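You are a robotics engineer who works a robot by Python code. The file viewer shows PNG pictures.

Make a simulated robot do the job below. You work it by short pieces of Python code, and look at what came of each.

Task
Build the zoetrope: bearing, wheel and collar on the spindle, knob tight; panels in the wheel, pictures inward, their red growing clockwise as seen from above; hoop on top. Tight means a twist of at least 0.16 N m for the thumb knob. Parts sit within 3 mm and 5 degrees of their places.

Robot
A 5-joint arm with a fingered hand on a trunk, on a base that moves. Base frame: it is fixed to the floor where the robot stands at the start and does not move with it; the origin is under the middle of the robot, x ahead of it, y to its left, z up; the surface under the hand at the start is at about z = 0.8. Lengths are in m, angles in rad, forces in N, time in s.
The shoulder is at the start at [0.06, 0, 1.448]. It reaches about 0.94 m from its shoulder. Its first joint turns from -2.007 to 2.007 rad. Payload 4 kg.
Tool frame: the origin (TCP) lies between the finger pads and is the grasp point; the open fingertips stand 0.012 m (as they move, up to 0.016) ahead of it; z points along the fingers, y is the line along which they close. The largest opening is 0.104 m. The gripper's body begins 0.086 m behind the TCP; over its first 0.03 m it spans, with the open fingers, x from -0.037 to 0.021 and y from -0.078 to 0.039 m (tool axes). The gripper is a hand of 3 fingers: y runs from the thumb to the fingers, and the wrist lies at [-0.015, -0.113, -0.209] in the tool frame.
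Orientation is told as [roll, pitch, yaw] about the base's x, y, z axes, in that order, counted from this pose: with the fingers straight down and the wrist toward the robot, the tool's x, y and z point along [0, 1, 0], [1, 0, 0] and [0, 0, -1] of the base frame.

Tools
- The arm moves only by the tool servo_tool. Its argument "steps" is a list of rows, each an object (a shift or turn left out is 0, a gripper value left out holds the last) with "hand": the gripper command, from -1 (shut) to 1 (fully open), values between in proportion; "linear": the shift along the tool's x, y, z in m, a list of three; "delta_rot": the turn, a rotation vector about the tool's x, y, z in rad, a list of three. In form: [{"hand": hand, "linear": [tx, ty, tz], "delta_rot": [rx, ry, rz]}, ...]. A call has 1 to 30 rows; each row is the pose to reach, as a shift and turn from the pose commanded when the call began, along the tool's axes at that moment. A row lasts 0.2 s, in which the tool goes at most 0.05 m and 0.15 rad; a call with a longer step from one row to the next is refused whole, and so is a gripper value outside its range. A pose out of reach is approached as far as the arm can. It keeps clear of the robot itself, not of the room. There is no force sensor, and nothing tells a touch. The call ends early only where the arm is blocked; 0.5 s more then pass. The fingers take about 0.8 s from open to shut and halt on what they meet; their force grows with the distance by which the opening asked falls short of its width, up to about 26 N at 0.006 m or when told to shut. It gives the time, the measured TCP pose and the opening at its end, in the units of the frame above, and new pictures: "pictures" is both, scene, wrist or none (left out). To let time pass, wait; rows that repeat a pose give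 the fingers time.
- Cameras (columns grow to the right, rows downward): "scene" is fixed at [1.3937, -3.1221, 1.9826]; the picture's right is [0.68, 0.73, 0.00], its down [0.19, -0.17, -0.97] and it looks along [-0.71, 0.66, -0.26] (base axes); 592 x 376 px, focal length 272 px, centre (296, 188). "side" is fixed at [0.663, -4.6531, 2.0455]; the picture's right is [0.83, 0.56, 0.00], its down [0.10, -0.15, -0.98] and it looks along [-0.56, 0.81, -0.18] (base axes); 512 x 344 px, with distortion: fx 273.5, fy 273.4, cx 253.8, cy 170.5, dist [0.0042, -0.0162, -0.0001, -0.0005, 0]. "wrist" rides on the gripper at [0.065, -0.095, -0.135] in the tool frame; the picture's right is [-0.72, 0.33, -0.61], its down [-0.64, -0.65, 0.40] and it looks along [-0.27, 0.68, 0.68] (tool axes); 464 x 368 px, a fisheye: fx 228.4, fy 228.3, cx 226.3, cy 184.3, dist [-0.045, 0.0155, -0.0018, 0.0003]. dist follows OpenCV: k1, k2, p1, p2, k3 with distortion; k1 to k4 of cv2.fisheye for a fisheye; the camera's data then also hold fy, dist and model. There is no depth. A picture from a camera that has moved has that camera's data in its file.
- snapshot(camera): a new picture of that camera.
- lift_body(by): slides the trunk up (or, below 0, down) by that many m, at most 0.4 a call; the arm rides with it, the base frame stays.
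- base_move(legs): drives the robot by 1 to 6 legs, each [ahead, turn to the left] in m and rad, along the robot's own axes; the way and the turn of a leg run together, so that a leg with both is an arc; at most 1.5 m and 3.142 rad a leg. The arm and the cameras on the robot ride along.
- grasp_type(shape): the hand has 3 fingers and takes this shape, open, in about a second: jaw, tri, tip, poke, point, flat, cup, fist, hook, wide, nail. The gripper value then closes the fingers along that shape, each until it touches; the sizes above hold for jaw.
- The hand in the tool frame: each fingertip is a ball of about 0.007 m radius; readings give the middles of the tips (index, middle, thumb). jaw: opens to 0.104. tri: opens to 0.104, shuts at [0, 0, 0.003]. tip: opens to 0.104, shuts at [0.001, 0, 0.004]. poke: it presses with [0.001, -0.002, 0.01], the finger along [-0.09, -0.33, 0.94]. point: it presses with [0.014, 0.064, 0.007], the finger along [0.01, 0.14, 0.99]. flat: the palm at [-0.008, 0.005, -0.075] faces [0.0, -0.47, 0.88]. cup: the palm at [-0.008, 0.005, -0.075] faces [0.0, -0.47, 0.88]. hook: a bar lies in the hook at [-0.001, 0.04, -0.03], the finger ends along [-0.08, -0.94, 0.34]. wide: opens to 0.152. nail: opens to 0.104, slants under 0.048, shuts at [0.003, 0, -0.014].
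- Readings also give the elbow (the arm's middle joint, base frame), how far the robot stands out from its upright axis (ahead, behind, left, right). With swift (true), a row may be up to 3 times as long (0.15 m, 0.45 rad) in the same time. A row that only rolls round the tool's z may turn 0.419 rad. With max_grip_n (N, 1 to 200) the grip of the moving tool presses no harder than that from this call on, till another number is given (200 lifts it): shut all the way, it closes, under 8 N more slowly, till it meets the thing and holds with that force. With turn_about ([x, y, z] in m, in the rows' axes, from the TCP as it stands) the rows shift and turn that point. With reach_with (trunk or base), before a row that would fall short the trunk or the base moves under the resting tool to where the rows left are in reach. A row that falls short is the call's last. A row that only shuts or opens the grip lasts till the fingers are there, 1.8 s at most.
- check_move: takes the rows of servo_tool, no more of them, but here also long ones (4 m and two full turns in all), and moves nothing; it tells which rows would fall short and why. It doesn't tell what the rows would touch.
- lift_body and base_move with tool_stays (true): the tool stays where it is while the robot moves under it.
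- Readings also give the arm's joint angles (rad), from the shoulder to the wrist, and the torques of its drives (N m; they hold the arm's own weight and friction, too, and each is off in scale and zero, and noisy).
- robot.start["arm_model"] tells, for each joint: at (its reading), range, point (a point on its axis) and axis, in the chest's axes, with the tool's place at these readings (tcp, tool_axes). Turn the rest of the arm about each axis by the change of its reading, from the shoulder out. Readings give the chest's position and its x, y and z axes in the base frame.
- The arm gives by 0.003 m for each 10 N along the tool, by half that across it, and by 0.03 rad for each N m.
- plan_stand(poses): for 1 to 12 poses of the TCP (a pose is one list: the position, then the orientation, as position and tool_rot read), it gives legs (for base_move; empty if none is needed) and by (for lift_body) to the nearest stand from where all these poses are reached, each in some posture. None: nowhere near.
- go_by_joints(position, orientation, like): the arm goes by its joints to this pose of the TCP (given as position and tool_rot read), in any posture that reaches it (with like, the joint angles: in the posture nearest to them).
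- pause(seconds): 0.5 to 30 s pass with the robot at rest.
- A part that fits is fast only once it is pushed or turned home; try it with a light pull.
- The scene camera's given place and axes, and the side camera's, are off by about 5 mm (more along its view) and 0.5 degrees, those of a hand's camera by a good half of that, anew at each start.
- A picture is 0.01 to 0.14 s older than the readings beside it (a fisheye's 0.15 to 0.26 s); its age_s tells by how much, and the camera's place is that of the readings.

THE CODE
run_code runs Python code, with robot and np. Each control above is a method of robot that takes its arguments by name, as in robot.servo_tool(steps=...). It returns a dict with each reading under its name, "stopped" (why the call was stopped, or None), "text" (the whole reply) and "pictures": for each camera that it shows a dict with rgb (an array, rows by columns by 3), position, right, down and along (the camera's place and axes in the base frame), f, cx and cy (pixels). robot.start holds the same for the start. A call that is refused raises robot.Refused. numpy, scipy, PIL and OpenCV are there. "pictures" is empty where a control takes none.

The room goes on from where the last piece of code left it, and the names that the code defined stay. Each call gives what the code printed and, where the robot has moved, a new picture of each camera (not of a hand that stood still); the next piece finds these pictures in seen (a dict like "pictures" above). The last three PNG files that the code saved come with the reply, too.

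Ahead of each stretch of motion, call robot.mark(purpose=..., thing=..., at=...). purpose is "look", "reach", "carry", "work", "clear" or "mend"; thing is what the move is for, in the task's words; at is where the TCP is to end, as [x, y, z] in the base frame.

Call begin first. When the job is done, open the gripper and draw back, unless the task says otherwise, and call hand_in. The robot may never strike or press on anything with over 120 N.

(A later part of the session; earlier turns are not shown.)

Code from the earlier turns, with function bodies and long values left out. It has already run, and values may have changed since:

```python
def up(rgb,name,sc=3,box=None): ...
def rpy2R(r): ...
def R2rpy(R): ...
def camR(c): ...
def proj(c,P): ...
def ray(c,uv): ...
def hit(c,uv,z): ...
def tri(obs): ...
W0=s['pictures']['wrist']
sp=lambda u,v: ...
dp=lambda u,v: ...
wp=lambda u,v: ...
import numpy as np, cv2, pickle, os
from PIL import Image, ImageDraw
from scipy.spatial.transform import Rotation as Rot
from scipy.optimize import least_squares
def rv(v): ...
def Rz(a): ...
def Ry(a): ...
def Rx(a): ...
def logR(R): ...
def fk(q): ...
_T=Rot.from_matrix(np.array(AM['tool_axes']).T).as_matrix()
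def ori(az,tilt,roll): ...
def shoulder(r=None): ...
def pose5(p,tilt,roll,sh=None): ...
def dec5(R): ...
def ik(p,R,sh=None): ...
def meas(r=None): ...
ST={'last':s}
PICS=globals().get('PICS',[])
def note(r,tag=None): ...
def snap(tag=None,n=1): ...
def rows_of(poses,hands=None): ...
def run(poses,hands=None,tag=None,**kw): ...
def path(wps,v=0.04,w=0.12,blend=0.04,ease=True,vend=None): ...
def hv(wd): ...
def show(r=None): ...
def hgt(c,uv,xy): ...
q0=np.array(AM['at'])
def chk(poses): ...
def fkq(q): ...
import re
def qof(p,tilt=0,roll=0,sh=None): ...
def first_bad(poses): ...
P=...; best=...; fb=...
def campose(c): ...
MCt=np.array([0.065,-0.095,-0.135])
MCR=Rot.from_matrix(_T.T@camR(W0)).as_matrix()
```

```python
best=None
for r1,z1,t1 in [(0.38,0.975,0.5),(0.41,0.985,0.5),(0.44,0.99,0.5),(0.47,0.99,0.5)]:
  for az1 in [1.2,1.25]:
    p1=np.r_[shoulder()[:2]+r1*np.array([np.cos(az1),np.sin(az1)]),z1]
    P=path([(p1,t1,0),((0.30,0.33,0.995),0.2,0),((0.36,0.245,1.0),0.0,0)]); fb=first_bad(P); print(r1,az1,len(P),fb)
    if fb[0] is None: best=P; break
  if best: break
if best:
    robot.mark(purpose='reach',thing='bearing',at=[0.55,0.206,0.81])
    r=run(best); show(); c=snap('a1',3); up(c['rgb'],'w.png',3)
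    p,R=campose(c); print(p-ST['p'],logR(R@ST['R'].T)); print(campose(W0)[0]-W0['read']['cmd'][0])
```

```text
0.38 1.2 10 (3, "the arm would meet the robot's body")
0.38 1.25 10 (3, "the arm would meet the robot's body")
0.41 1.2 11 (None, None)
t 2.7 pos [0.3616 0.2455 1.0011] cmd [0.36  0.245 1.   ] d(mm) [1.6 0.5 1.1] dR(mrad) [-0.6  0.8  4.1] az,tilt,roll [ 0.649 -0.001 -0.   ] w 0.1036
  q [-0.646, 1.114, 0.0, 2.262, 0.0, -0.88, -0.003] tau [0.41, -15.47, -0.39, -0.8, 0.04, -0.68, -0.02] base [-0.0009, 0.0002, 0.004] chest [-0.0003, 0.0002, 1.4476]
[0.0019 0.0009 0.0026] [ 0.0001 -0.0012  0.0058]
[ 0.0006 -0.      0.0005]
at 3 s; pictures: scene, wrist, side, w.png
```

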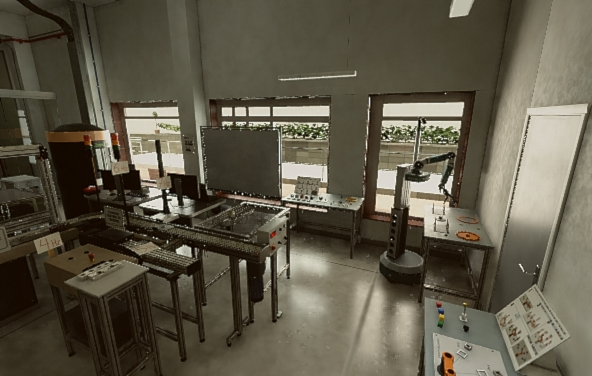

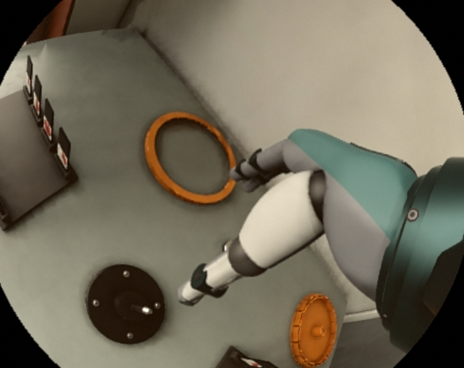

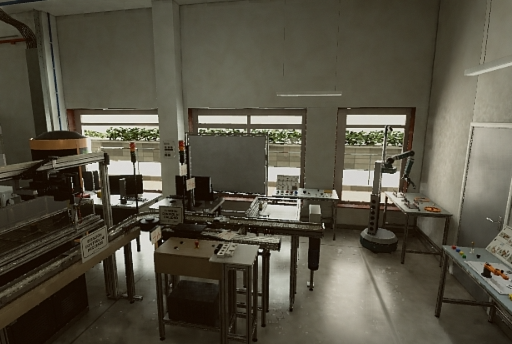

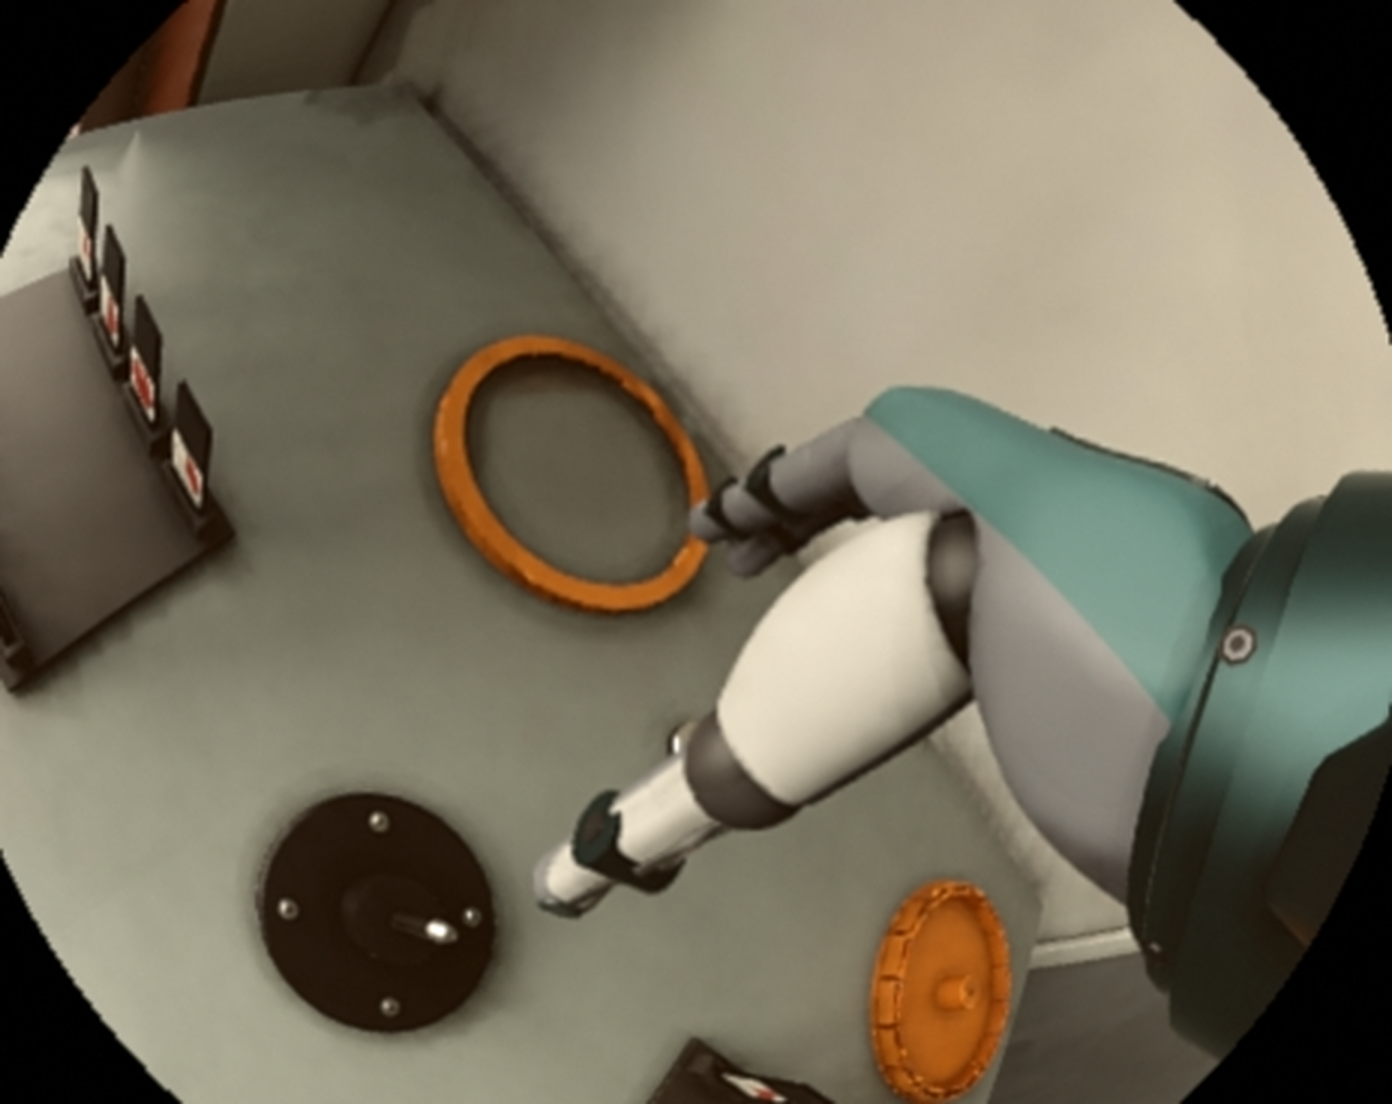

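```python
def crop(c,box,sc=8,name='c.png',gam=1.0,marks=None,grid=10,ret=False):
    a=c.get('rgbf',c['rgb']).astype(np.float32); x0,y0,x1,y1=[int(round(b)) for b in box]
    M=np.array([[1/sc,0,x0-.5+.5/sc],[0,1/sc,y0-.5+.5/sc]])
    im=cv2.warpAffine(a,M,((x1-x0)*sc,(y1-y0)*sc),flags=cv2.INTER_CUBIC|cv2.WARP_INVERSE_MAP)
    im=(255*(np.clip(im,0,255)/255)**gam).astype(np.uint8).copy()
    f=lambda uv:((np.asarray(uv)-[x0,y0]+.5)*sc-.5)
    if grid:
        for x in range((x0//grid+1)*grid,x1,grid):
            u=int(f((x,0))[0]); cv2.line(im,(u,0),(u,8),(0,255,255),1); cv2.putText(im,str(x),(u-12,20),0,.4,(0,255,255),1)
        for y in range((y0//grid+1)*grid,y1,grid):
            v=int(f((0,y))[1]); cv2.line(im,(0,v),(8,v),(0,255,255),1); cv2.putText(im,str(y),(10,v+4),0,.4,(0,255,255),1)
    for m in marks or []:
        pts,col=m[0],m[1]; q=f(np.atleast_2d(pts))
        if len(m)>2: cv2.polylines(im,[np.round(q*16).astype(np.int32)],False,col,1,cv2.LINE_AA,4)
        else:
            for u in q: cv2.circle(im,tuple(np.round(u*16).astype(int).tolist()),24,col,-1,cv2.LINE_AA,4)
    if ret: return im
    Image.fromarray(im).save(name)
A1=PICS[-1]
P=path([((0.47,0.215,0.97),0,0),((0.535,0.205,0.89),0.0,0)])
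r=run(P); show(); c=A2=snap('a2',3); up(c['rgb'],'w.png',3)
p,R=campose(c); print(p-ST['p'],logR(R@ST['R'].T))
crop(A1,(275,285,350,368),10,'c.png')
```

```text
t 4.6 pos [0.5363 0.207  0.8895] cmd [0.535 0.205 0.89 ] d(mm) [ 1.3  2.  -0.5] dR(mrad) [2.1 3.  0.2] az,tilt,roll [ 0.382 -0.002  0.005] w 0.1036
  q [-0.38, 1.454, 0.0, 1.614, 0.0, -0.569, 0.002] tau [0.37, -18.02, -0.34, -2.71, -0.01, -0.87, -0.05] base [-0.0009, 0.0002, 0.004] chest [-0.0002, 0.0002, 1.4476]
[ 0.0009  0.0016 -0.0013] [-0.001   0.0022  0.0026]
at 5 s; pictures: scene, wrist, side, w.png, c.png
```

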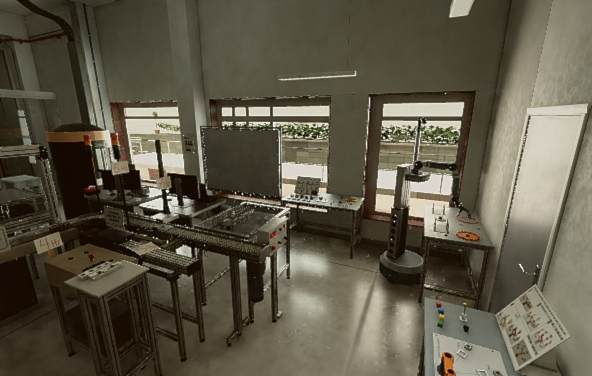

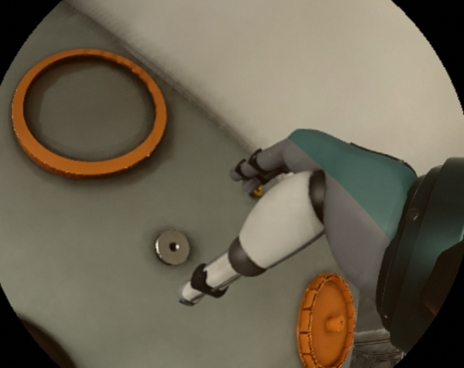

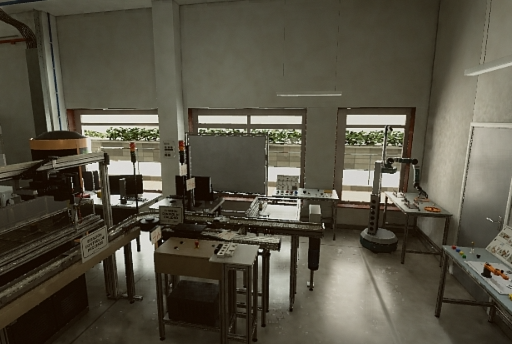

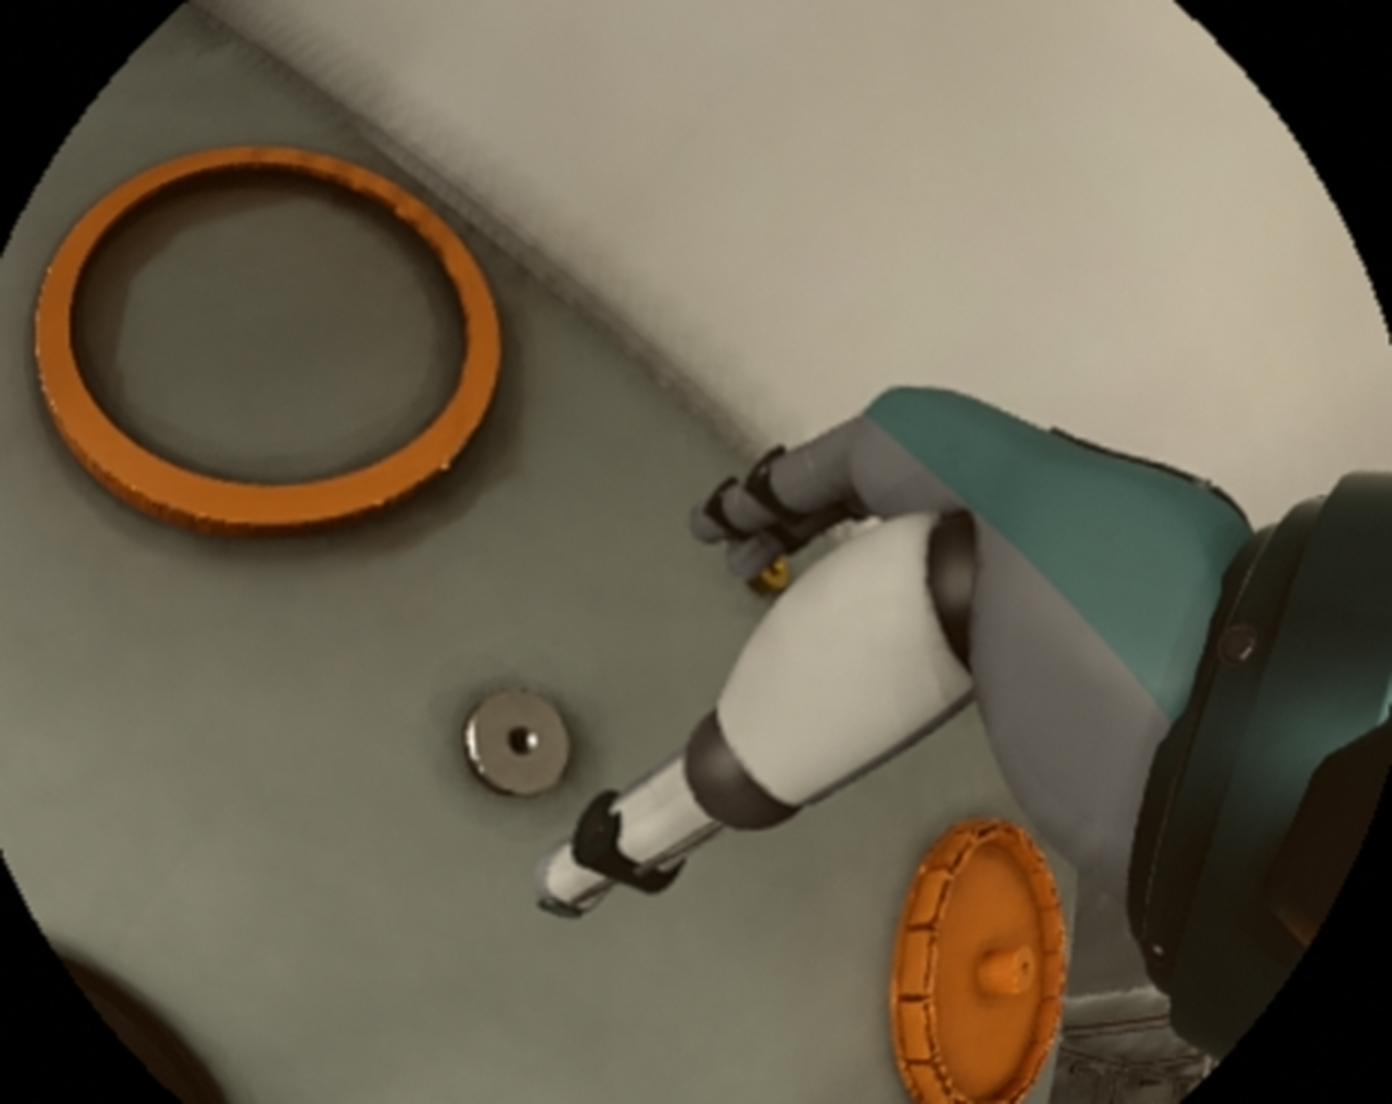

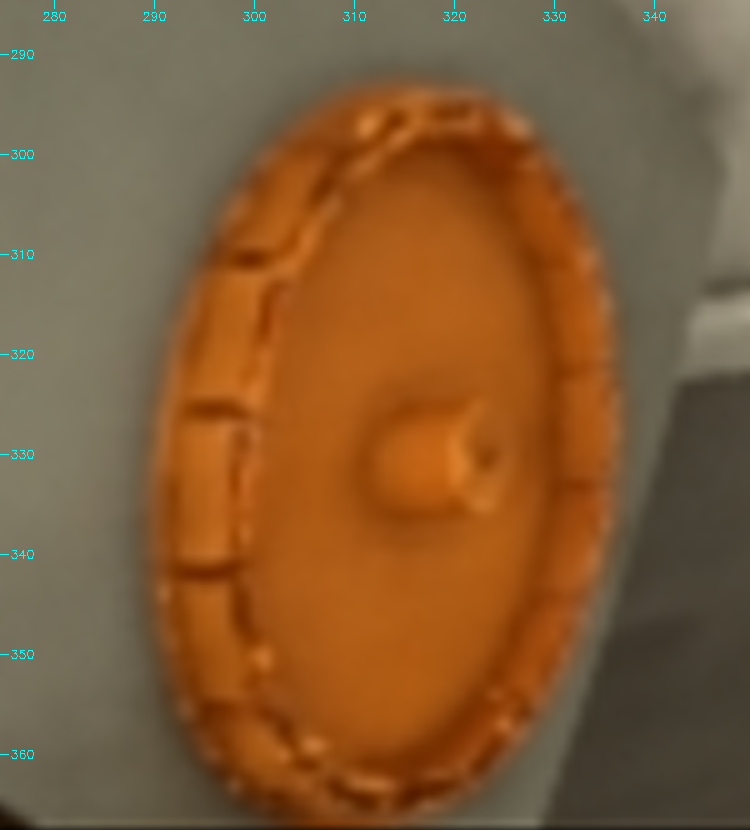

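```python
def side(*ims,name='c.png'):
    h=max(i.shape[0] for i in ims); Image.fromarray(np.hstack([np.pad(i,((0,h-i.shape[0]),(0,4),(0,0))) for i in ims])).save(name)
crop(W0,(215,320,350,368),10,'c1.png',gam=0.6)
side(crop(A1,(80,258,172,350),8,gam=0.5,ret=True),crop(A2,(148,222,198,272),12,ret=True),name='c2.png')
ft=np.array(ST['last']['fingertips']); 
def tproj(P): 
    cc=dict(W0); cc['position']=MCt; cc['right'],cc['down'],cc['along']=MCR.T; return proj(cc,P)
print(tproj(ft))
def ball(P,r,cam=None):
    d=P-(MCt if cam is None else cam); D=np.linalg.norm(d); d=d/D; a=np.cross(d,[0,0,1.]); a/=np.linalg.norm(a); b=np.cross(d,a); t=np.linspace(0,2*np.pi,50)[:,None]
    return P+r*D/np.sqrt(D*D-r*r)*(a*np.cos(t)+b*np.sin(t))
mk=[(tproj(ball(f,0.007)),(0,255,0),1) for f in ft]
side(crop(A2,(220,150,275,205),10,marks=mk,ret=True),crop(A2,(170,265,225,320),10,marks=mk,ret=True),name='c3.png')
```

```text
[[234.5874 176.7625]
 [246.6599 189.101 ]
 [187.9407 294.6601]]
at 5 s; pictures: c1.png, c2.png, c3.png
```

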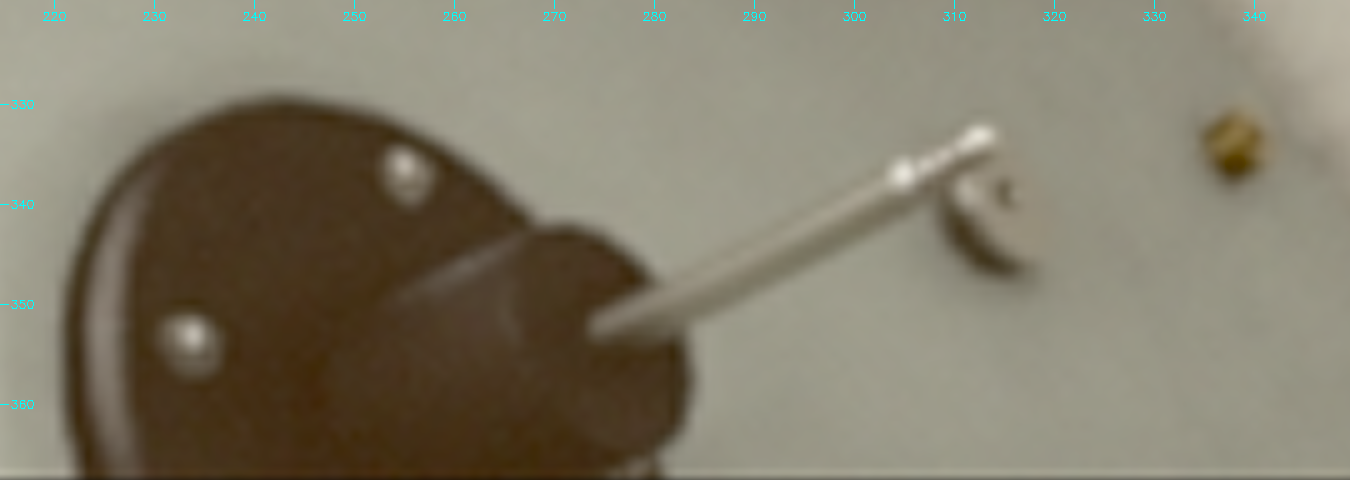

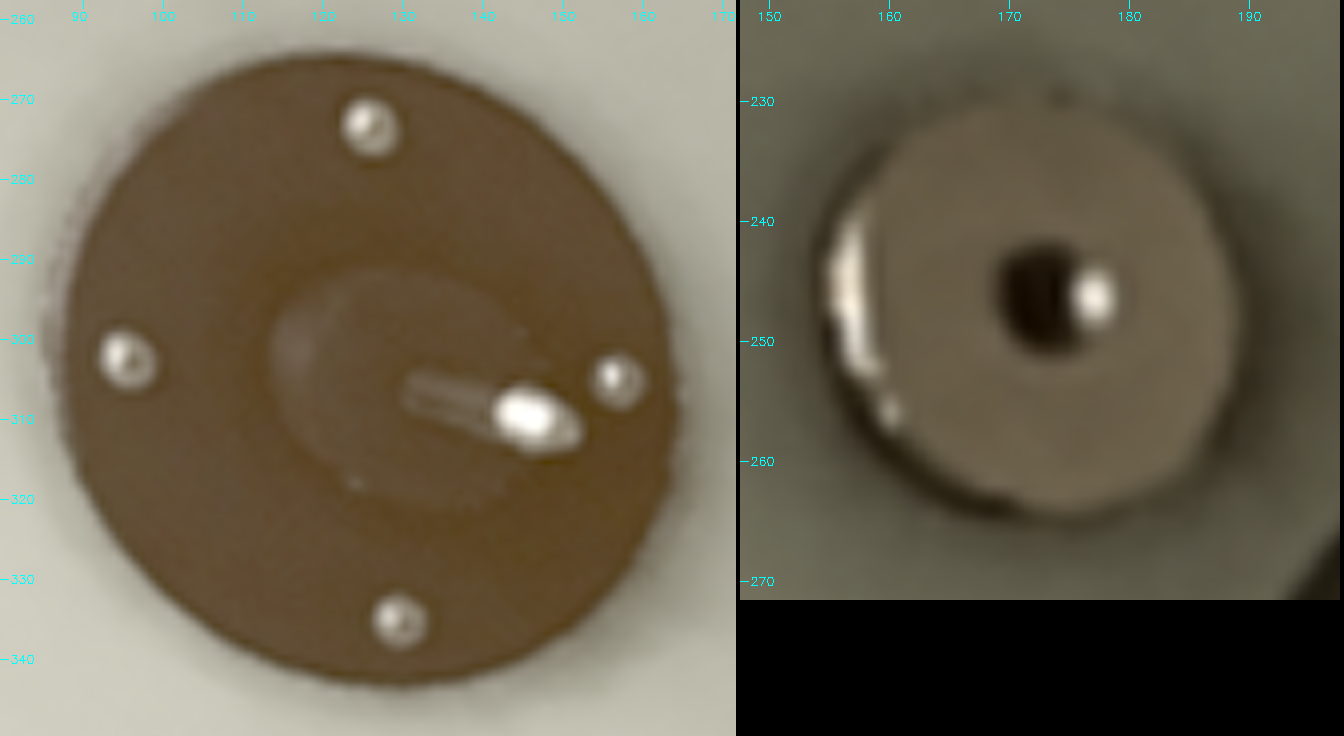

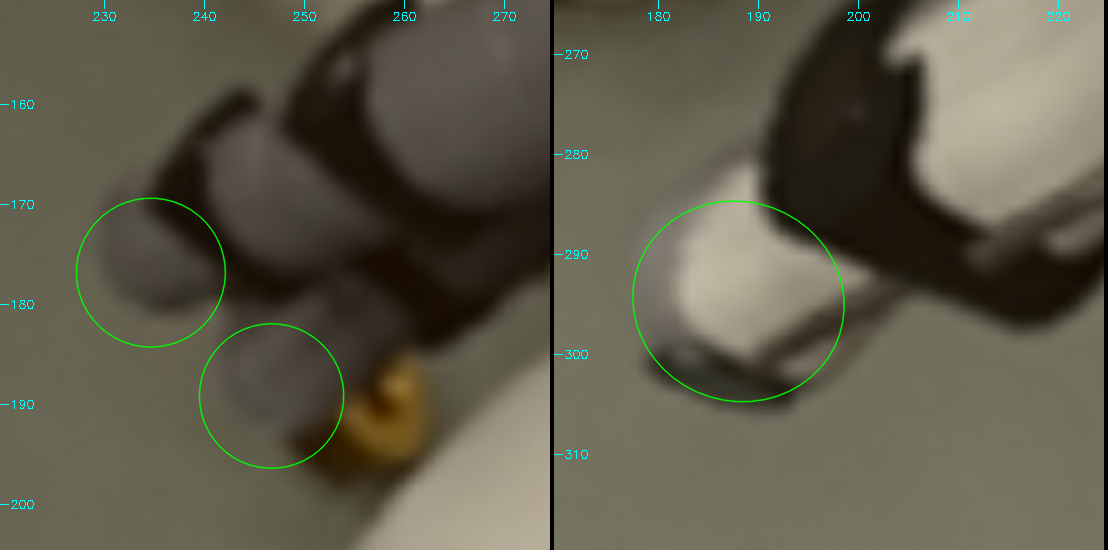

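```python
def fkpose(rd):
    p,R=fk(rd['joint angles']); C=Rot.from_matrix(np.array(rd['chest axes']).T).as_matrix(); return np.array(rd['chest position'])+C@p,C@R
for c in PICS:
    rd=c['read']; pc,Rc=rd['cmd']
    print(c['tag'],*[np.r_[np.round((p-pc)*1e3,1),np.round(logR(R@Rc.T)*1e3,1)] for p,R in (meas(rd),campose(c),fkpose(rd))])
r=robot.snapshot(camera='wrist'); print(r.keys()); print(r['text']); print({k:v for k,v in r['pictures']['wrist'].items() if k!='rgb'}); print({k:v for k,v in A2.items() if k in('position','right','down','along')})
print(np.std(r['pictures']['wrist']['rgb'].astype(float)-A2['rgbf'],axis=(0,1)))
print(open('pics/001_wrist.json').read())
import os; print(os.cpu_count())
```

```text
start [ 1.1  0.2 -1.3 -0.5 -0.7  0.4] [ 0.6 -0.   0.5  0.  -0.  -0. ] [-0.1 -0.4 -0.1 -0.6  0.3 -0.1]
a1 [ 1.6  0.5  1.1 -0.6  0.8  4.1] [ 1.9  0.9  2.6  0.1 -1.2  5.8] [ 0.9  0.7  1.  -1.4 -0.9  3.4]
a2 [ 1.3  2.  -0.5  2.1  3.   0.2] [ 0.9  1.6 -1.3 -1.   2.2  2.6] [-0.2  1.  -0.5  0.1  3.5  0.6]
dict_keys(['stopped', 'text', 'taken', 'pictures'])
taken
{'position': array([0.4239, 0.2318, 1.0239]), 'right': array([ 0.5712, -0.5468,  0.6121]), 'down': array([-0.3707, -0.8373, -0.4019]), 'along': array([ 0.7323,  0.0028, -0.681 ]), 'f': 228.4, 'cx': 226.3, 'cy': 184.3, 'fy': 228.3, 'dist': array([-0.045 ,  0.0155, -0.0018,  0.0003]), 'model': 'fisheye', 'age_s': 0.158}
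{'position': array([0.4239, 0.2318, 1.0239]), 'right': array([ 0.5712, -0.5468,  0.6121]), 'down': array([-0.3707, -0.8373, -0.4019]), 'along': array([ 0.7323,  0.0028, -0.681 ])}
[3.6112 3.4485 3.268 ]
{"position": [0.0278, 0.1563, 1.0331], "right": [0.7051, -0.2681, 0.6565], "down": [0.4345, -0.5683, -0.6987], "along": [0.5605, 0.7779, -0.2842], "f": 228.4, "cx": 226.3, "cy": 184.3, "fy": 228.3, "dist": [-0.045, 0.0155, -0.0018, 0.0003], "model": "fisheye", "age_s": 0.181}
2
at 5 s; pictures: none, as the robot has not moved
```

```python
lib3=r'''
from scipy.ndimage import map_coordinates, gaussian_filter
def meanpose(c):
    rd=c['read']; ps=[meas(rd),campose(c)]; f=fkpose(rd)
    p=(ps[0][0]+ps[1][0])/2; R=Rot.from_matrix([ps[0][1],ps[1][1],f[1]]).mean().as_matrix()
    return p,R
MNT=globals().get('MNT',np.zeros(6))
def mkcam(c,p,R,m=None):
    m=MNT if m is None else m
    Rc=R@rv(m[3:]*1e-3)@MCR
    return dict(position=p+R@(MCt+m[:3]*1e-3),right=Rc[:,0],down=Rc[:,1],along=Rc[:,2],f=c['f'],fy=c['fy'],cx=c['cx'],cy=c['cy'],dist=c['dist'],model='fisheye')
def cam(c,d=None,m=None):
    if 'mp' not in c: c['mp']=meanpose(c)
    p,R=c['mp']; d=c.get('d',np.zeros(6)) if d is None else d
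    return mkcam(c,p+d[:3]*1e-3,rv(d[3:]*1e-3)@R,m)
def toolpose(c):
    cam(c); p,R=c['mp']; d=c.get('d',np.zeros(6)); return p+d[:3]*1e-3,rv(d[3:]*1e-3)@R
def tcam(m=None): return mkcam(W0,np.zeros(3),np.eye(3),m)
def circ(C,r,t=None,R=None):
    t=np.linspace(0,2*np.pi,121) if t is None else np.asarray(t)
    q=r*np.stack([np.cos(t),np.sin(t),0*t],-1)
    return np.asarray(C)+(q if R is None else q@R.T)
def img(c): return c.get('rgbf',c['rgb']).astype(np.float32)
def edge(c,uv,nrm,rng=2.0,wts=None,sign=0,thr=4.0):
    a=img(c); s_=np.arange(-rng-1,rng+1.01,.25); P=uv[:,None,:]+nrm[:,None,:]*s_[None,:,None]
    tg=np.stack([-nrm[:,1],nrm[:,0]],-1)[:,None,:]
    V=np.mean([np.stack([map_coordinates(a[...,k],[(P+tg*o)[...,1],(P+tg*o)[...,0]],order=3,mode='nearest') for k in range(3)],-1) for o in(-.5,.5)],0)
    G=(V[:,4:]-V[:,:-4]); sg=s_[2:-2]
    g=np.linalg.norm(G,axis=-1) if wts is None else (np.abs(G@wts) if sign==0 else sign*(G@wts))
    i=np.argmax(g[:,1:-1],1)+1; k=np.arange(len(uv)); a0,a1,a2=g[k,i-1],g[k,i],g[k,i+1]
    den=a0-2*a1+a2; off=sg[i]+.25*np.where(den<-1e-9,.5*(a0-a2)/np.minimum(den,-1e-9),0).clip(-1,1)
    ok=(a1>thr)&(a1>=a0)&(a1>=a2)&(uv[:,0]>2)&(uv[:,0]<461)&(uv[:,1]>2)&(uv[:,1]<365)
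    return uv+nrm*off[:,None],ok
def cedge(c,cm,C,r,t,R=None,**kw):
    uv=proj(cm,circ(C,r,t,R)); tg=proj(cm,circ(C,r,np.asarray(t)+1e-3,R))-uv; n=np.stack([tg[:,1],-tg[:,0]],-1); n/=np.linalg.norm(n,axis=1,keepdims=True)
    n*=np.sign(np.sum(n*(proj(cm,circ(C,r*1.01,t,R))-uv),1))[:,None]
    e,ok=edge(c,uv,n,**kw); return e[ok]
def cres(cm,C,r,uv,R=None):
    R=np.eye(3) if R is None else R; d=ray(cm,uv); n=R[:,2]; P=cm['position']+d*(((C-cm['position'])@n)/(d@n))[:,None]
    q=(P-C)@R; t=np.arctan2(q[:,1],q[:,0]); a=proj(cm,circ(C,r,t,R)); tg=proj(cm,circ(C,r,t+1e-3,R))-a; tg/=np.linalg.norm(tg,axis=1,keepdims=True)
    return (uv-a)[:,0]*tg[:,1]-(uv-a)[:,1]*tg[:,0]
def lres(cm,A,B,uv):
    n=np.cross(A-cm['position'],B-cm['position']); n/=np.linalg.norm(n); return ray(cm,uv)@n*cm['f']
def ledge(c,cm,A,B,n=12,**kw):
    P=np.linspace(A,B,n); uv=proj(cm,P); tg=proj(cm,P+(B-A)*1e-3)-uv; nr=np.stack([tg[:,1],-tg[:,0]],-1); nr/=np.linalg.norm(nr,axis=1,keepdims=True)
    e,ok=edge(c,uv,nr,**kw); return e[ok]
def solve(X,free,obs,pri={},views=None,mount=False,sv=(0.5,1.0),verbose=True,extra=None):
    """X: dict of scalars (m, rad); obs: (view,kind,fn,uv,sigma,name)"""
    views=[] if views is None else views
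    x0=np.r_[[X[k]*1e3 for k in free],np.concatenate([v.get('d',np.zeros(6)) for v in views]+[[]]),MNT if mount else []]
    nf=len(free); allv={id(o[0]):o[0] for o in obs if o[0] is not None}
    def un(x):
        Y=dict(X); Y.update({k:x[i]*1e-3 for i,k in enumerate(free)}); m=x[-6:] if mount else MNT
        ds={id(v):x[nf+6*i:nf+6*i+6] for i,v in enumerate(views)}
        cs={k:cam(v,ds.get(k),m) for k,v in allv.items()}; cs[id(None)]=tcam(m); return Y,m,ds,cs
    def parts(x):
        Y,m,ds,cs=un(x); out=[]
        for v,kind,fn,uv,sg,nm in obs:
            cm=cs[id(v)]
            if kind=='p': e=(proj(cm,fn(Y))-uv).ravel()
            elif kind=='c': g=fn(Y); e=cres(cm,np.asarray(g[0]),g[1],uv,*g[2:])
            elif kind=='l': e=lres(cm,*fn(Y),uv)
            elif kind=='f': e=fn(Y,cm,uv)
            out.append(e)
        return Y,m,ds,out
    def f(x):
        Y,m,ds,out=parts(x); r=[]
        for e,o in zip(out,obs):
            e=e/np.sqrt(np.sqrt(1+(e/0.6)**2)) if o[1]!='p' else e
            r.append(e/o[4]/(np.sqrt(max(1,len(e)/8)) if o[1]!='p' else 1))
        for v in views: r.append(ds[id(v)]/np.repeat(v.get('sv',sv),3))
        if mount: r.append(m/np.array([2,2,2,4,4,4.]))
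        r.append([(Y[k]-a)/b for k,(a,b) in pri.items()])
        if extra: r.append(extra(Y))
        return np.concatenate(r)
    res=least_squares(f,x0,diff_step=None,method='lm' if len(f(x0))>len(x0) else 'trf',x_scale=1.0)
    Y,m,ds,out=parts(res.x); X.update(Y)
    sd=np.sqrt(np.diag(np.linalg.pinv(res.jac.T@res.jac)))
    for v in views: v['d']=ds[id(v)].copy()
    if mount: MNT[:]=m
    if verbose:
        print('cost',round(res.cost,1),' '.join(f"{k}={X[k]*1e3:.1f}({sd[i]:.1f})" for i,k in enumerate(free)))
        if mount: print('mount',np.round(MNT,2),np.round(sd[-6:],2))
        if verbose>1:
            print('; '.join(f"{o[0]['tag'] if o[0] else '-'}/{o[5]}:{np.sqrt(np.mean(e**2)):.2f}n{len(e)}" for e,o in zip(out,obs)))
            for v in views: print(v['tag'],np.round(v['d'],1),end='; ')
            print()
    return dict(zip(free,sd))
'''
exec(lib3)
# rough triangulation
print('screws',tri([(cam(W0),(255.2,337.2)),(cam(A1),(125.5,273.4))]),tri([(cam(W0),(233.6,353.9)),(cam(A1),(95.2,302.6))]))
print('tip',tri([(cam(W0),(313.5,332.6)),(cam(A1),(150,311.3))]))
print('shaft foot',tri([(cam(W0),(274.5,352.5)),(cam(A1),(131.5,306.5))]))
print('bearing',tri([(cam(W0),(315.4,338.8)),(cam(A2),(173.8,246.4))]))
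print('collar',tri([(cam(W0),(339.2,333.2)),(cam(A2),(258,190))]))
print('hub',tri([(cam(A1),(323.2,330.2)),(cam(A2),(341,322.3))]))
print('rack corner',tri([(cam(W0),wp(445,808)),(cam(A1),wp(12,692))]))
```

```text
screws (array([0.3275, 0.2353, 0.812 ]), [array([0.1364, 0.1751]), array([-0.1712, -0.2104])]) (array([0.2682, 0.2102, 0.8118]), [array([0.3259, 0.4268]), array([-0.38  , -0.4633])])
tip (array([0.3107, 0.1933, 0.9113]), [array([0.6637, 0.5699]), array([-0.8305, -0.9225])])
shaft foot (array([0.3086, 0.194 , 0.8471]), [array([0.3194, 0.3335]), array([-0.3717, -0.4307])])
bearing (array([0.5339, 0.2084, 0.8122]), [array([-0.0731, -0.0762]), array([0.1975, 0.1705])])
collar (array([0.7037, 0.1998, 0.8126]), [array([0.289 , 0.1829]), array([-0.611 , -0.3849])])
hub (array([ 0.6929, -0.1077,  0.8279]), [array([-0.2759,  0.0877]), array([ 0.3547, -0.1743])])
rack corner (array([0.1596, 0.3348, 0.8033]), [array([0.3812, 1.1608]), array([-0.7013, -0.9599])])
at 5 s; pictures: none, as the robot has not moved
```

```python
X=dict(sx=0.3095,sy=0.1935,zt=0.801,bh=0.008,br=0.06,scr=0.045,sca=1.17,scz=0.812,ph=0.845,pr=0.02,tipz=0.911,
       bx=0.534,by=0.2084,bz=0.812,bR=0.018,bri=0.005,hx=0.535,hy=0.40,hz=0.815,hro=0.11,hri=0.09)
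ca=cam(A2)
pts=hit(ca,np.array([wp(38,330),wp(260,147),wp(500,340),wp(270,523)]),0.815); print(pts)
pts2=hit(ca,np.array([wp(71,320),wp(260,168),wp(468,340),wp(270,487)]),0.815); print(pts2)
def fitc(P):
    A=np.c_[2*P[:,:2],np.ones(len(P))]; x=np.linalg.lstsq(A,(P[:,:2]**2).sum(1),rcond=None)[0]; return x[:2],np.sqrt(x[2]+x[0]**2+x[1]**2)
print(fitc(pts),fitc(pts2))
(X['hx'],X['hy']),X['hro']=fitc(pts); X['hri']=fitc(pts2)[1]
print(fitc(hit(cam(A1),np.array([(87.5,300),(122,264),(163.5,305),(130,343.5)]),0.809)))
def ov(c,curves,box,sc=8,gam=0.7,cm=None,pts=None):
    cm=cm or cam(c); mk=[(proj(cm,P),(0,255,0),1) for P in curves]+[(p,(255,0,255)) for p in (pts or []) if len(p)]
    return crop(c,box,sc,gam=gam,marks=mk,ret=True)
H=lambda Y:[circ((Y['hx'],Y['hy'],Y['hz']),Y[k]) for k in('hro','hri')]
side(ov(A2,H(X),(5,40,175,185),4),ov(A1,H(X),(135,100,245,210),5),name='c1.png')
```

```text
[[0.4309 0.4263 0.815 ]
 [0.5564 0.5147 0.815 ]
 [0.627  0.3592 0.815 ]
 [0.4925 0.3148 0.815 ]]
[[0.4453 0.4257 0.815 ]
 [0.5516 0.4965 0.815 ]
 [0.6104 0.363  0.815 ]
 [0.4983 0.327  0.815 ]]
(array([0.5353, 0.4113]), np.float64(0.10549818200267964)) (array([0.5334, 0.409 ]), np.float64(0.08946844628602954))
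(array([0.3115, 0.1922]), np.float64(0.05830703218179278))
at 5 s; pictures: c1.png
```

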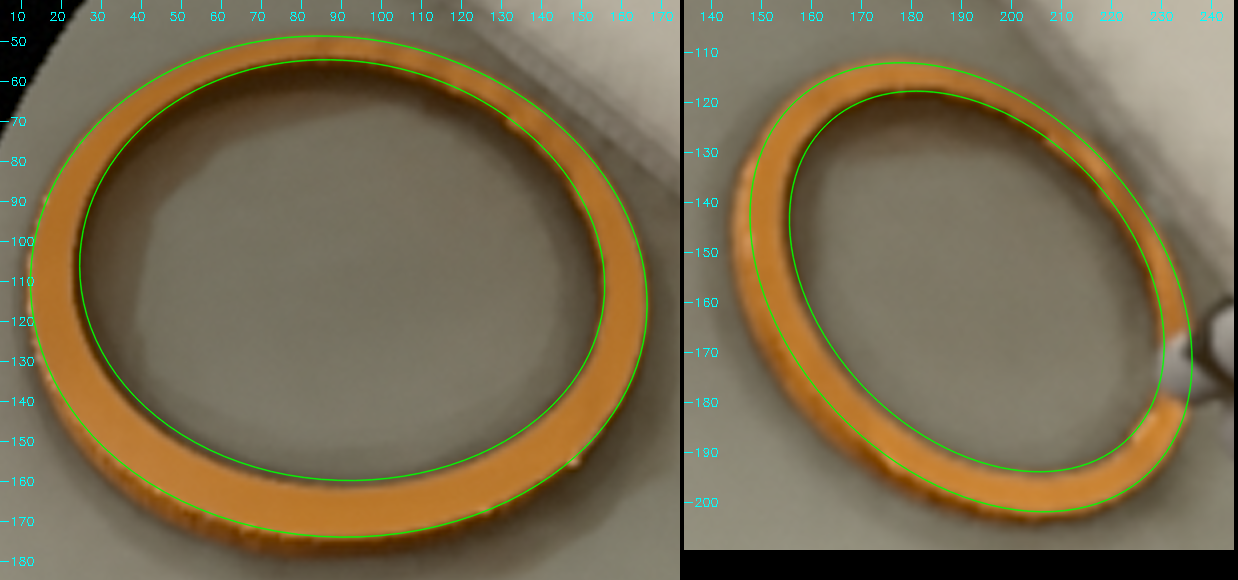

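```python
def arc(cm,C,which,half=1.35,n=30):
    a=np.arctan2(C[1]-cm['position'][1],C[0]-cm['position'][0])
    if which=='all': return np.linspace(0,2*np.pi,2*n,endpoint=False)
    return (a if which=='far' else a+np.pi)+np.linspace(-half,half,n)
HM=np.zeros((368,464),np.uint8)
cv2.fillPoly(HM,[np.array([(226,165),(240,150),(285,125),(310,122),(464,150),(464,368),(385,355),(372,305),(335,280),(320,240),(268,280),(235,290),(225,303),(176,309),(174,283),(225,235),(240,205),(226,185)])],1)
def nohand(uv,M=None):
    M=HM if M is None else M
    i=np.round(uv).astype(int); ok=(i[:,0]>1)&(i[:,0]<462)&(i[:,1]>1)&(i[:,1]<366); uv=uv[ok]; i=i[ok]
    return uv[(M[i[:,1],i[:,0]]==0)&(np.hypot(uv[:,0]-226.3,uv[:,1]-184.3)<238)]
ORG=np.array([1,0,-1.]); LUM=np.ones(3)/3
def cobs(c,fn,which,name,sg=0.3,half=1.35,n=30,M=None,**kw):
    cm=cam(c); g=fn(X); uv=cedge(c,cm,np.array(g[0]),g[1],arc(cm,g[0],which,half,n),*g[2:],**kw); uv=nohand(uv,M)
    return [(c,'c',fn,uv,sg,name)] if len(uv)>2 else []
fHo=lambda Y:((Y['hx'],Y['hy'],Y['hz']),Y['hro']); fHi=lambda Y:((Y['hx'],Y['hy'],Y['hz']),Y['hri']); fHb=lambda Y:((Y['hx'],Y['hy'],Y['zt']),Y['hro'])
fBt=lambda Y:((Y['sx'],Y['sy'],Y['zt']+Y['bh']),Y['br']); fBb=lambda Y:((Y['sx'],Y['sy'],Y['zt']),Y['br'])
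fPt=lambda Y:((Y['sx'],Y['sy'],Y['ph']),Y['pr'])
fbt=lambda Y:((Y['bx'],Y['by'],Y['bz']),Y['bR']); fbb=lambda Y:((Y['bx'],Y['by'],Y['zt']),Y['bR'])
def fS(k): return lambda Y:np.array([Y['sx']+Y['scr']*np.cos(Y['sca']+k*np.pi/2),Y['sy']+Y['scr']*np.sin(Y['sca']+k*np.pi/2),Y['scz']])
X['br']=0.058; X['bR']=0.0185
def build0(rng):
    O=[]
    for c in (W0,A1,A2):
        O+=cobs(c,fHo,'far','Ho',wts=ORG,sign=-1,rng=rng,thr=8)+cobs(c,fHi,'near','Hi',wts=ORG,sign=1,rng=rng,thr=8)+cobs(c,fHb,'near','Hb',wts=ORG,sign=-1,rng=rng,sg=0.6,thr=6)
    O+=cobs(A1,fBt,'far','Bt',wts=LUM,sign=1,rng=rng)+cobs(A1,fBb,'near','Bb',wts=LUM,sign=1,rng=rng)
    O+=cobs(W0,fBt,'far','Bt',wts=LUM,sign=1,rng=rng)+cobs(W0,fBb,'near','Bb',wts=LUM,sign=1,rng=rng)
    O+=cobs(A2,fBt,'far','Bt',wts=LUM,sign=1,rng=rng)
    O+=cobs(A2,fbt,'all','bt',wts=LUM,sign=-1,rng=rng,thr=3)
    for c,k,uv in [(W0,0,(255.2,337.2)),(W0,1,(233.6,353.9)),(A1,0,(125.5,273.4)),(A1,1,(95.2,302.6)),(A1,2,(129,335.2)),(A1,3,(156.4,305.1))]:
        O.append((c,'p',fS(k),np.array(uv),0.35,'s%d'%k))
    ftip=lambda Y:np.array([Y['sx'],Y['sy'],Y['tipz']]); fb=lambda Y:np.array([Y['bx'],Y['by'],Y['bz']])
    O+=[(W0,'p',ftip,np.array((313.5,332.8)),0.7,'tip'),(A1,'p',ftip,np.array((150,311.3)),0.7,'tip'),(W0,'p',fb,np.array((315.4,338.8)),0.5,'b'),(A2,'p',fb,np.array((173.8,246.4)),0.5,'b')]
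    O+=[(None,'p',lambda Y:ft[0],np.array((236,174.6)),1.0,'idx'),(None,'p',lambda Y:ft[1],np.array((247.5,186.3)),1.0,'mid'),(None,'p',lambda Y:ft[2],np.array((188,292.5)),1.5,'th')]
    return O
F0='sx sy zt bh br scr sca scz tipz bx by bz bR hx hy hz hro hri'.split()
for rng in (3,2,1.5):
    O=build0(rng); solve(X,F0,O,views=[W0,A1,A2],mount=True,verbose=2 if rng==1.5 else 0)
def curves(fs): return [circ(*f(X)[:2],R=(f(X)[2] if len(f(X))>2 else None)) for f in fs]
def pts_of(O,c): return [np.atleast_2d(o[3]) for o in O if o[0] is c]
ax=np.array([[X['sx'],X['sy'],z] for z in np.linspace(0.845,X['tipz'],5)])
side(ov(W0,curves([fBt,fBb,fPt,fbt,fHo,fHi,fHb])+[ax],(215,250,350,368),7,pts=pts_of(O,W0)),name='c1.png')
side(ov(A1,curves([fBt,fBb,fPt])+[ax],(80,258,172,350),8,pts=pts_of(O,A1)),ov(A2,curves([fbt,fbb]),(148,222,198,272),12,pts=pts_of(O,A2)),name='c2.png')
```

```text
cost 38.8 sx=309.2(0.8) sy=191.5(0.8) zt=800.5(1.1) bh=6.1(0.6) br=60.2(0.2) scr=45.7(0.3) sca=1187.5(5.7) scz=810.3(1.1) tipz=909.9(1.3) bx=531.5(1.4) by=207.2(0.8) bz=810.2(1.9) bR=18.7(0.2) hx=533.7(1.5) hy=411.3(1.0) hz=812.2(1.2) hro=106.7(0.5) hri=91.9(0.4)
mount [-0.9  -1.15  0.38  3.75  2.54  0.45] [0.58 0.9  0.88 1.81 1.39 2.59]
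start/Ho:0.18n15; start/Hi:0.08n16; start/Hb:0.57n11; a1/Ho:0.12n22; a1/Hi:0.12n30; a1/Hb:0.59n26; a2/Ho:0.13n30; a2/Hi:0.21n30; a2/Hb:0.78n25; a1/Bt:0.19n30; a1/Bb:0.32n29; start/Bt:0.62n13; start/Bb:0.11n13; a2/bt:0.50n58; start/s0:0.05n2; start/s1:0.22n2; a1/s0:0.17n2; a1/s1:0.05n2; a1/s2:0.13n2; a1/s3:0.17n2; start/tip:0.57n2; a1/tip:0.55n2; start/b:0.23n2; a2/b:0.59n2; -/idx:0.43n2; -/mid:0.53n2; -/th:0.59n2
start [ 0.1 -0.3  0.1 -0.1  0.1 -0.2]; a1 [ 0.   0.6  0.   0.6 -0.2  0.1]; a2 [-0.1 -0.4 -0.1 -0.3  0.5  0.1];
at 5 s; pictures: c1.png, c2.png
```

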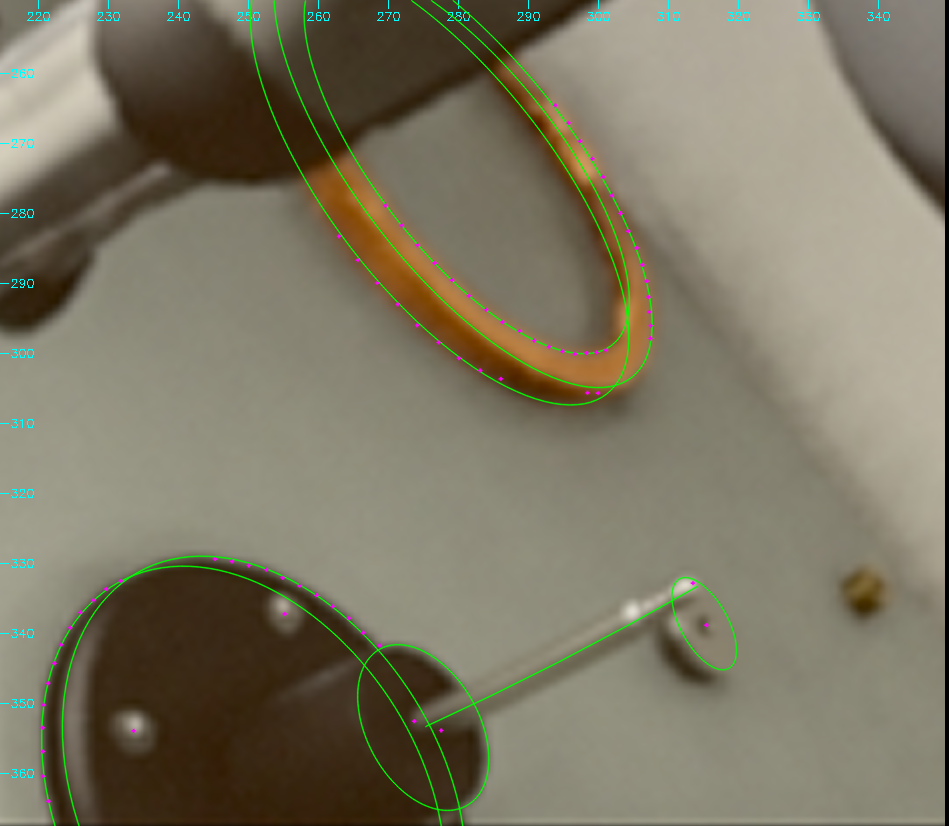

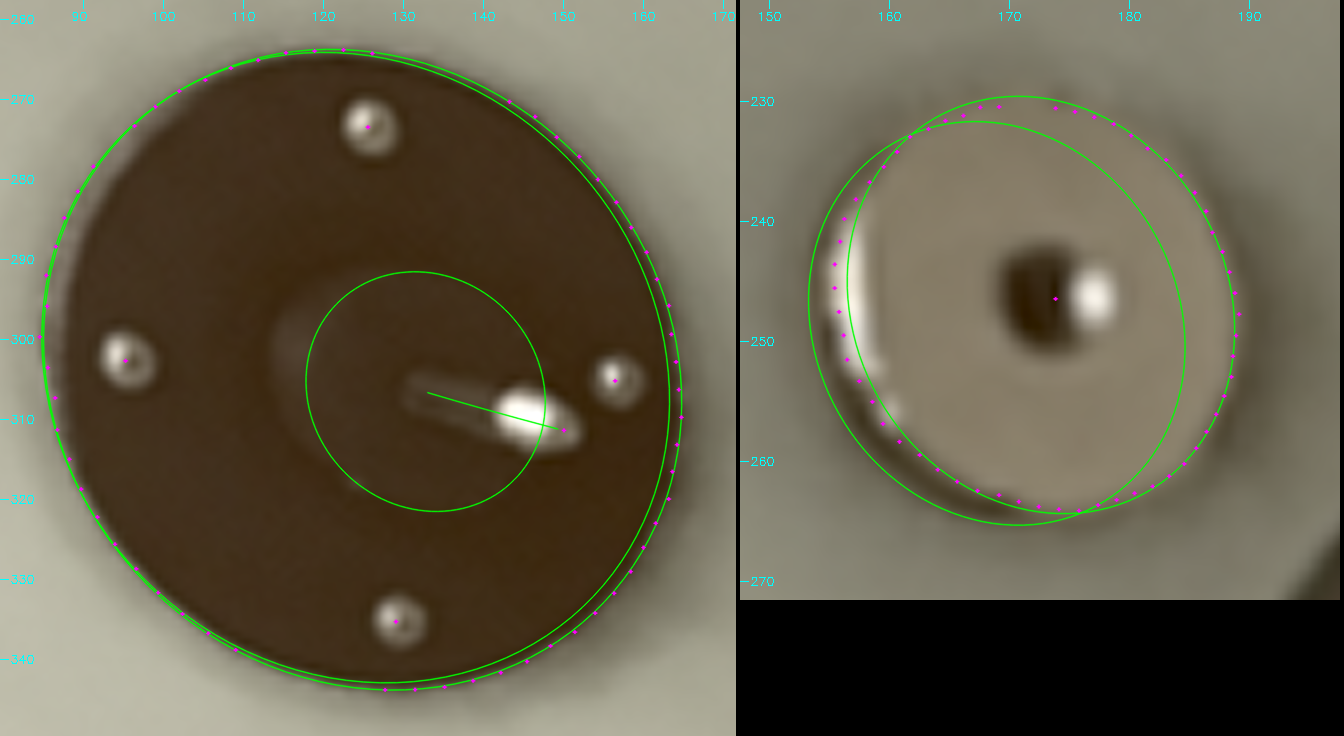

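```python
def tcp_for(obj,off,tilt=0,roll=0):
    """TCP position so that the tool point off lies at obj"""
    p=np.array(obj,float)
    for _ in range(6): p=np.array(obj)-pose5(p,tilt,roll)[0]@np.array(off)
    return p
def bias(n=2):
    return np.mean([toolpose(c)[0]-c['read']['cmd'][0] for c in PICS[-n:]],0)
print(bias())
tg=tcp_for((X['bx'],X['by'],0.835),(-0.0025,0.0005,0))-bias()*[1,1,0]
P=path([(tg,0,0)],v=0.025)
r=run(P,list(np.linspace(1,hv(0.056),len(P)+1)[1:])); show(); print(r['fingertips']); A3=snap('a3',4)
ft3=np.array(r['fingertips'])
mk=[(proj(tcam(),ball(f,0.007)),(0,255,255),1) for f in ft3]+[(proj(cam(A3),P_),(0,255,0),1) for P_ in curves([fbt,fbb])]
crop(A3,(160,170,280,290),8,marks=mk,gam=.8); up(A3['rgb'],'w.png',2)
```

```text
[0.0014 0.0014 0.0004]
t 5.9 pos [0.53   0.2082 0.8329] cmd [0.5287 0.2079 0.835 ] d(mm) [ 1.3  0.3 -2.1] dR(mrad) [-3.2 -0.2  5.3] az,tilt,roll [ 0.389 -0.001 -0.005] w 0.0594
  q [-0.387, 1.62, 0.0, 1.449, 0.0, -0.571, -0.005] tau [-0.39, -17.8, -0.49, -2.94, 0.01, -0.85, 0.03] base [-0.0009, 0.0002, 0.004] chest [-0.0002, 0.0002, 1.4476]
[[0.0064, 0.0371, 0.0047], [-0.0121, 0.0375, 0.0036], [-0.0003, -0.0365, 0.0033]]
at 6 s; pictures: scene, wrist, side, c.png, w.png
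```

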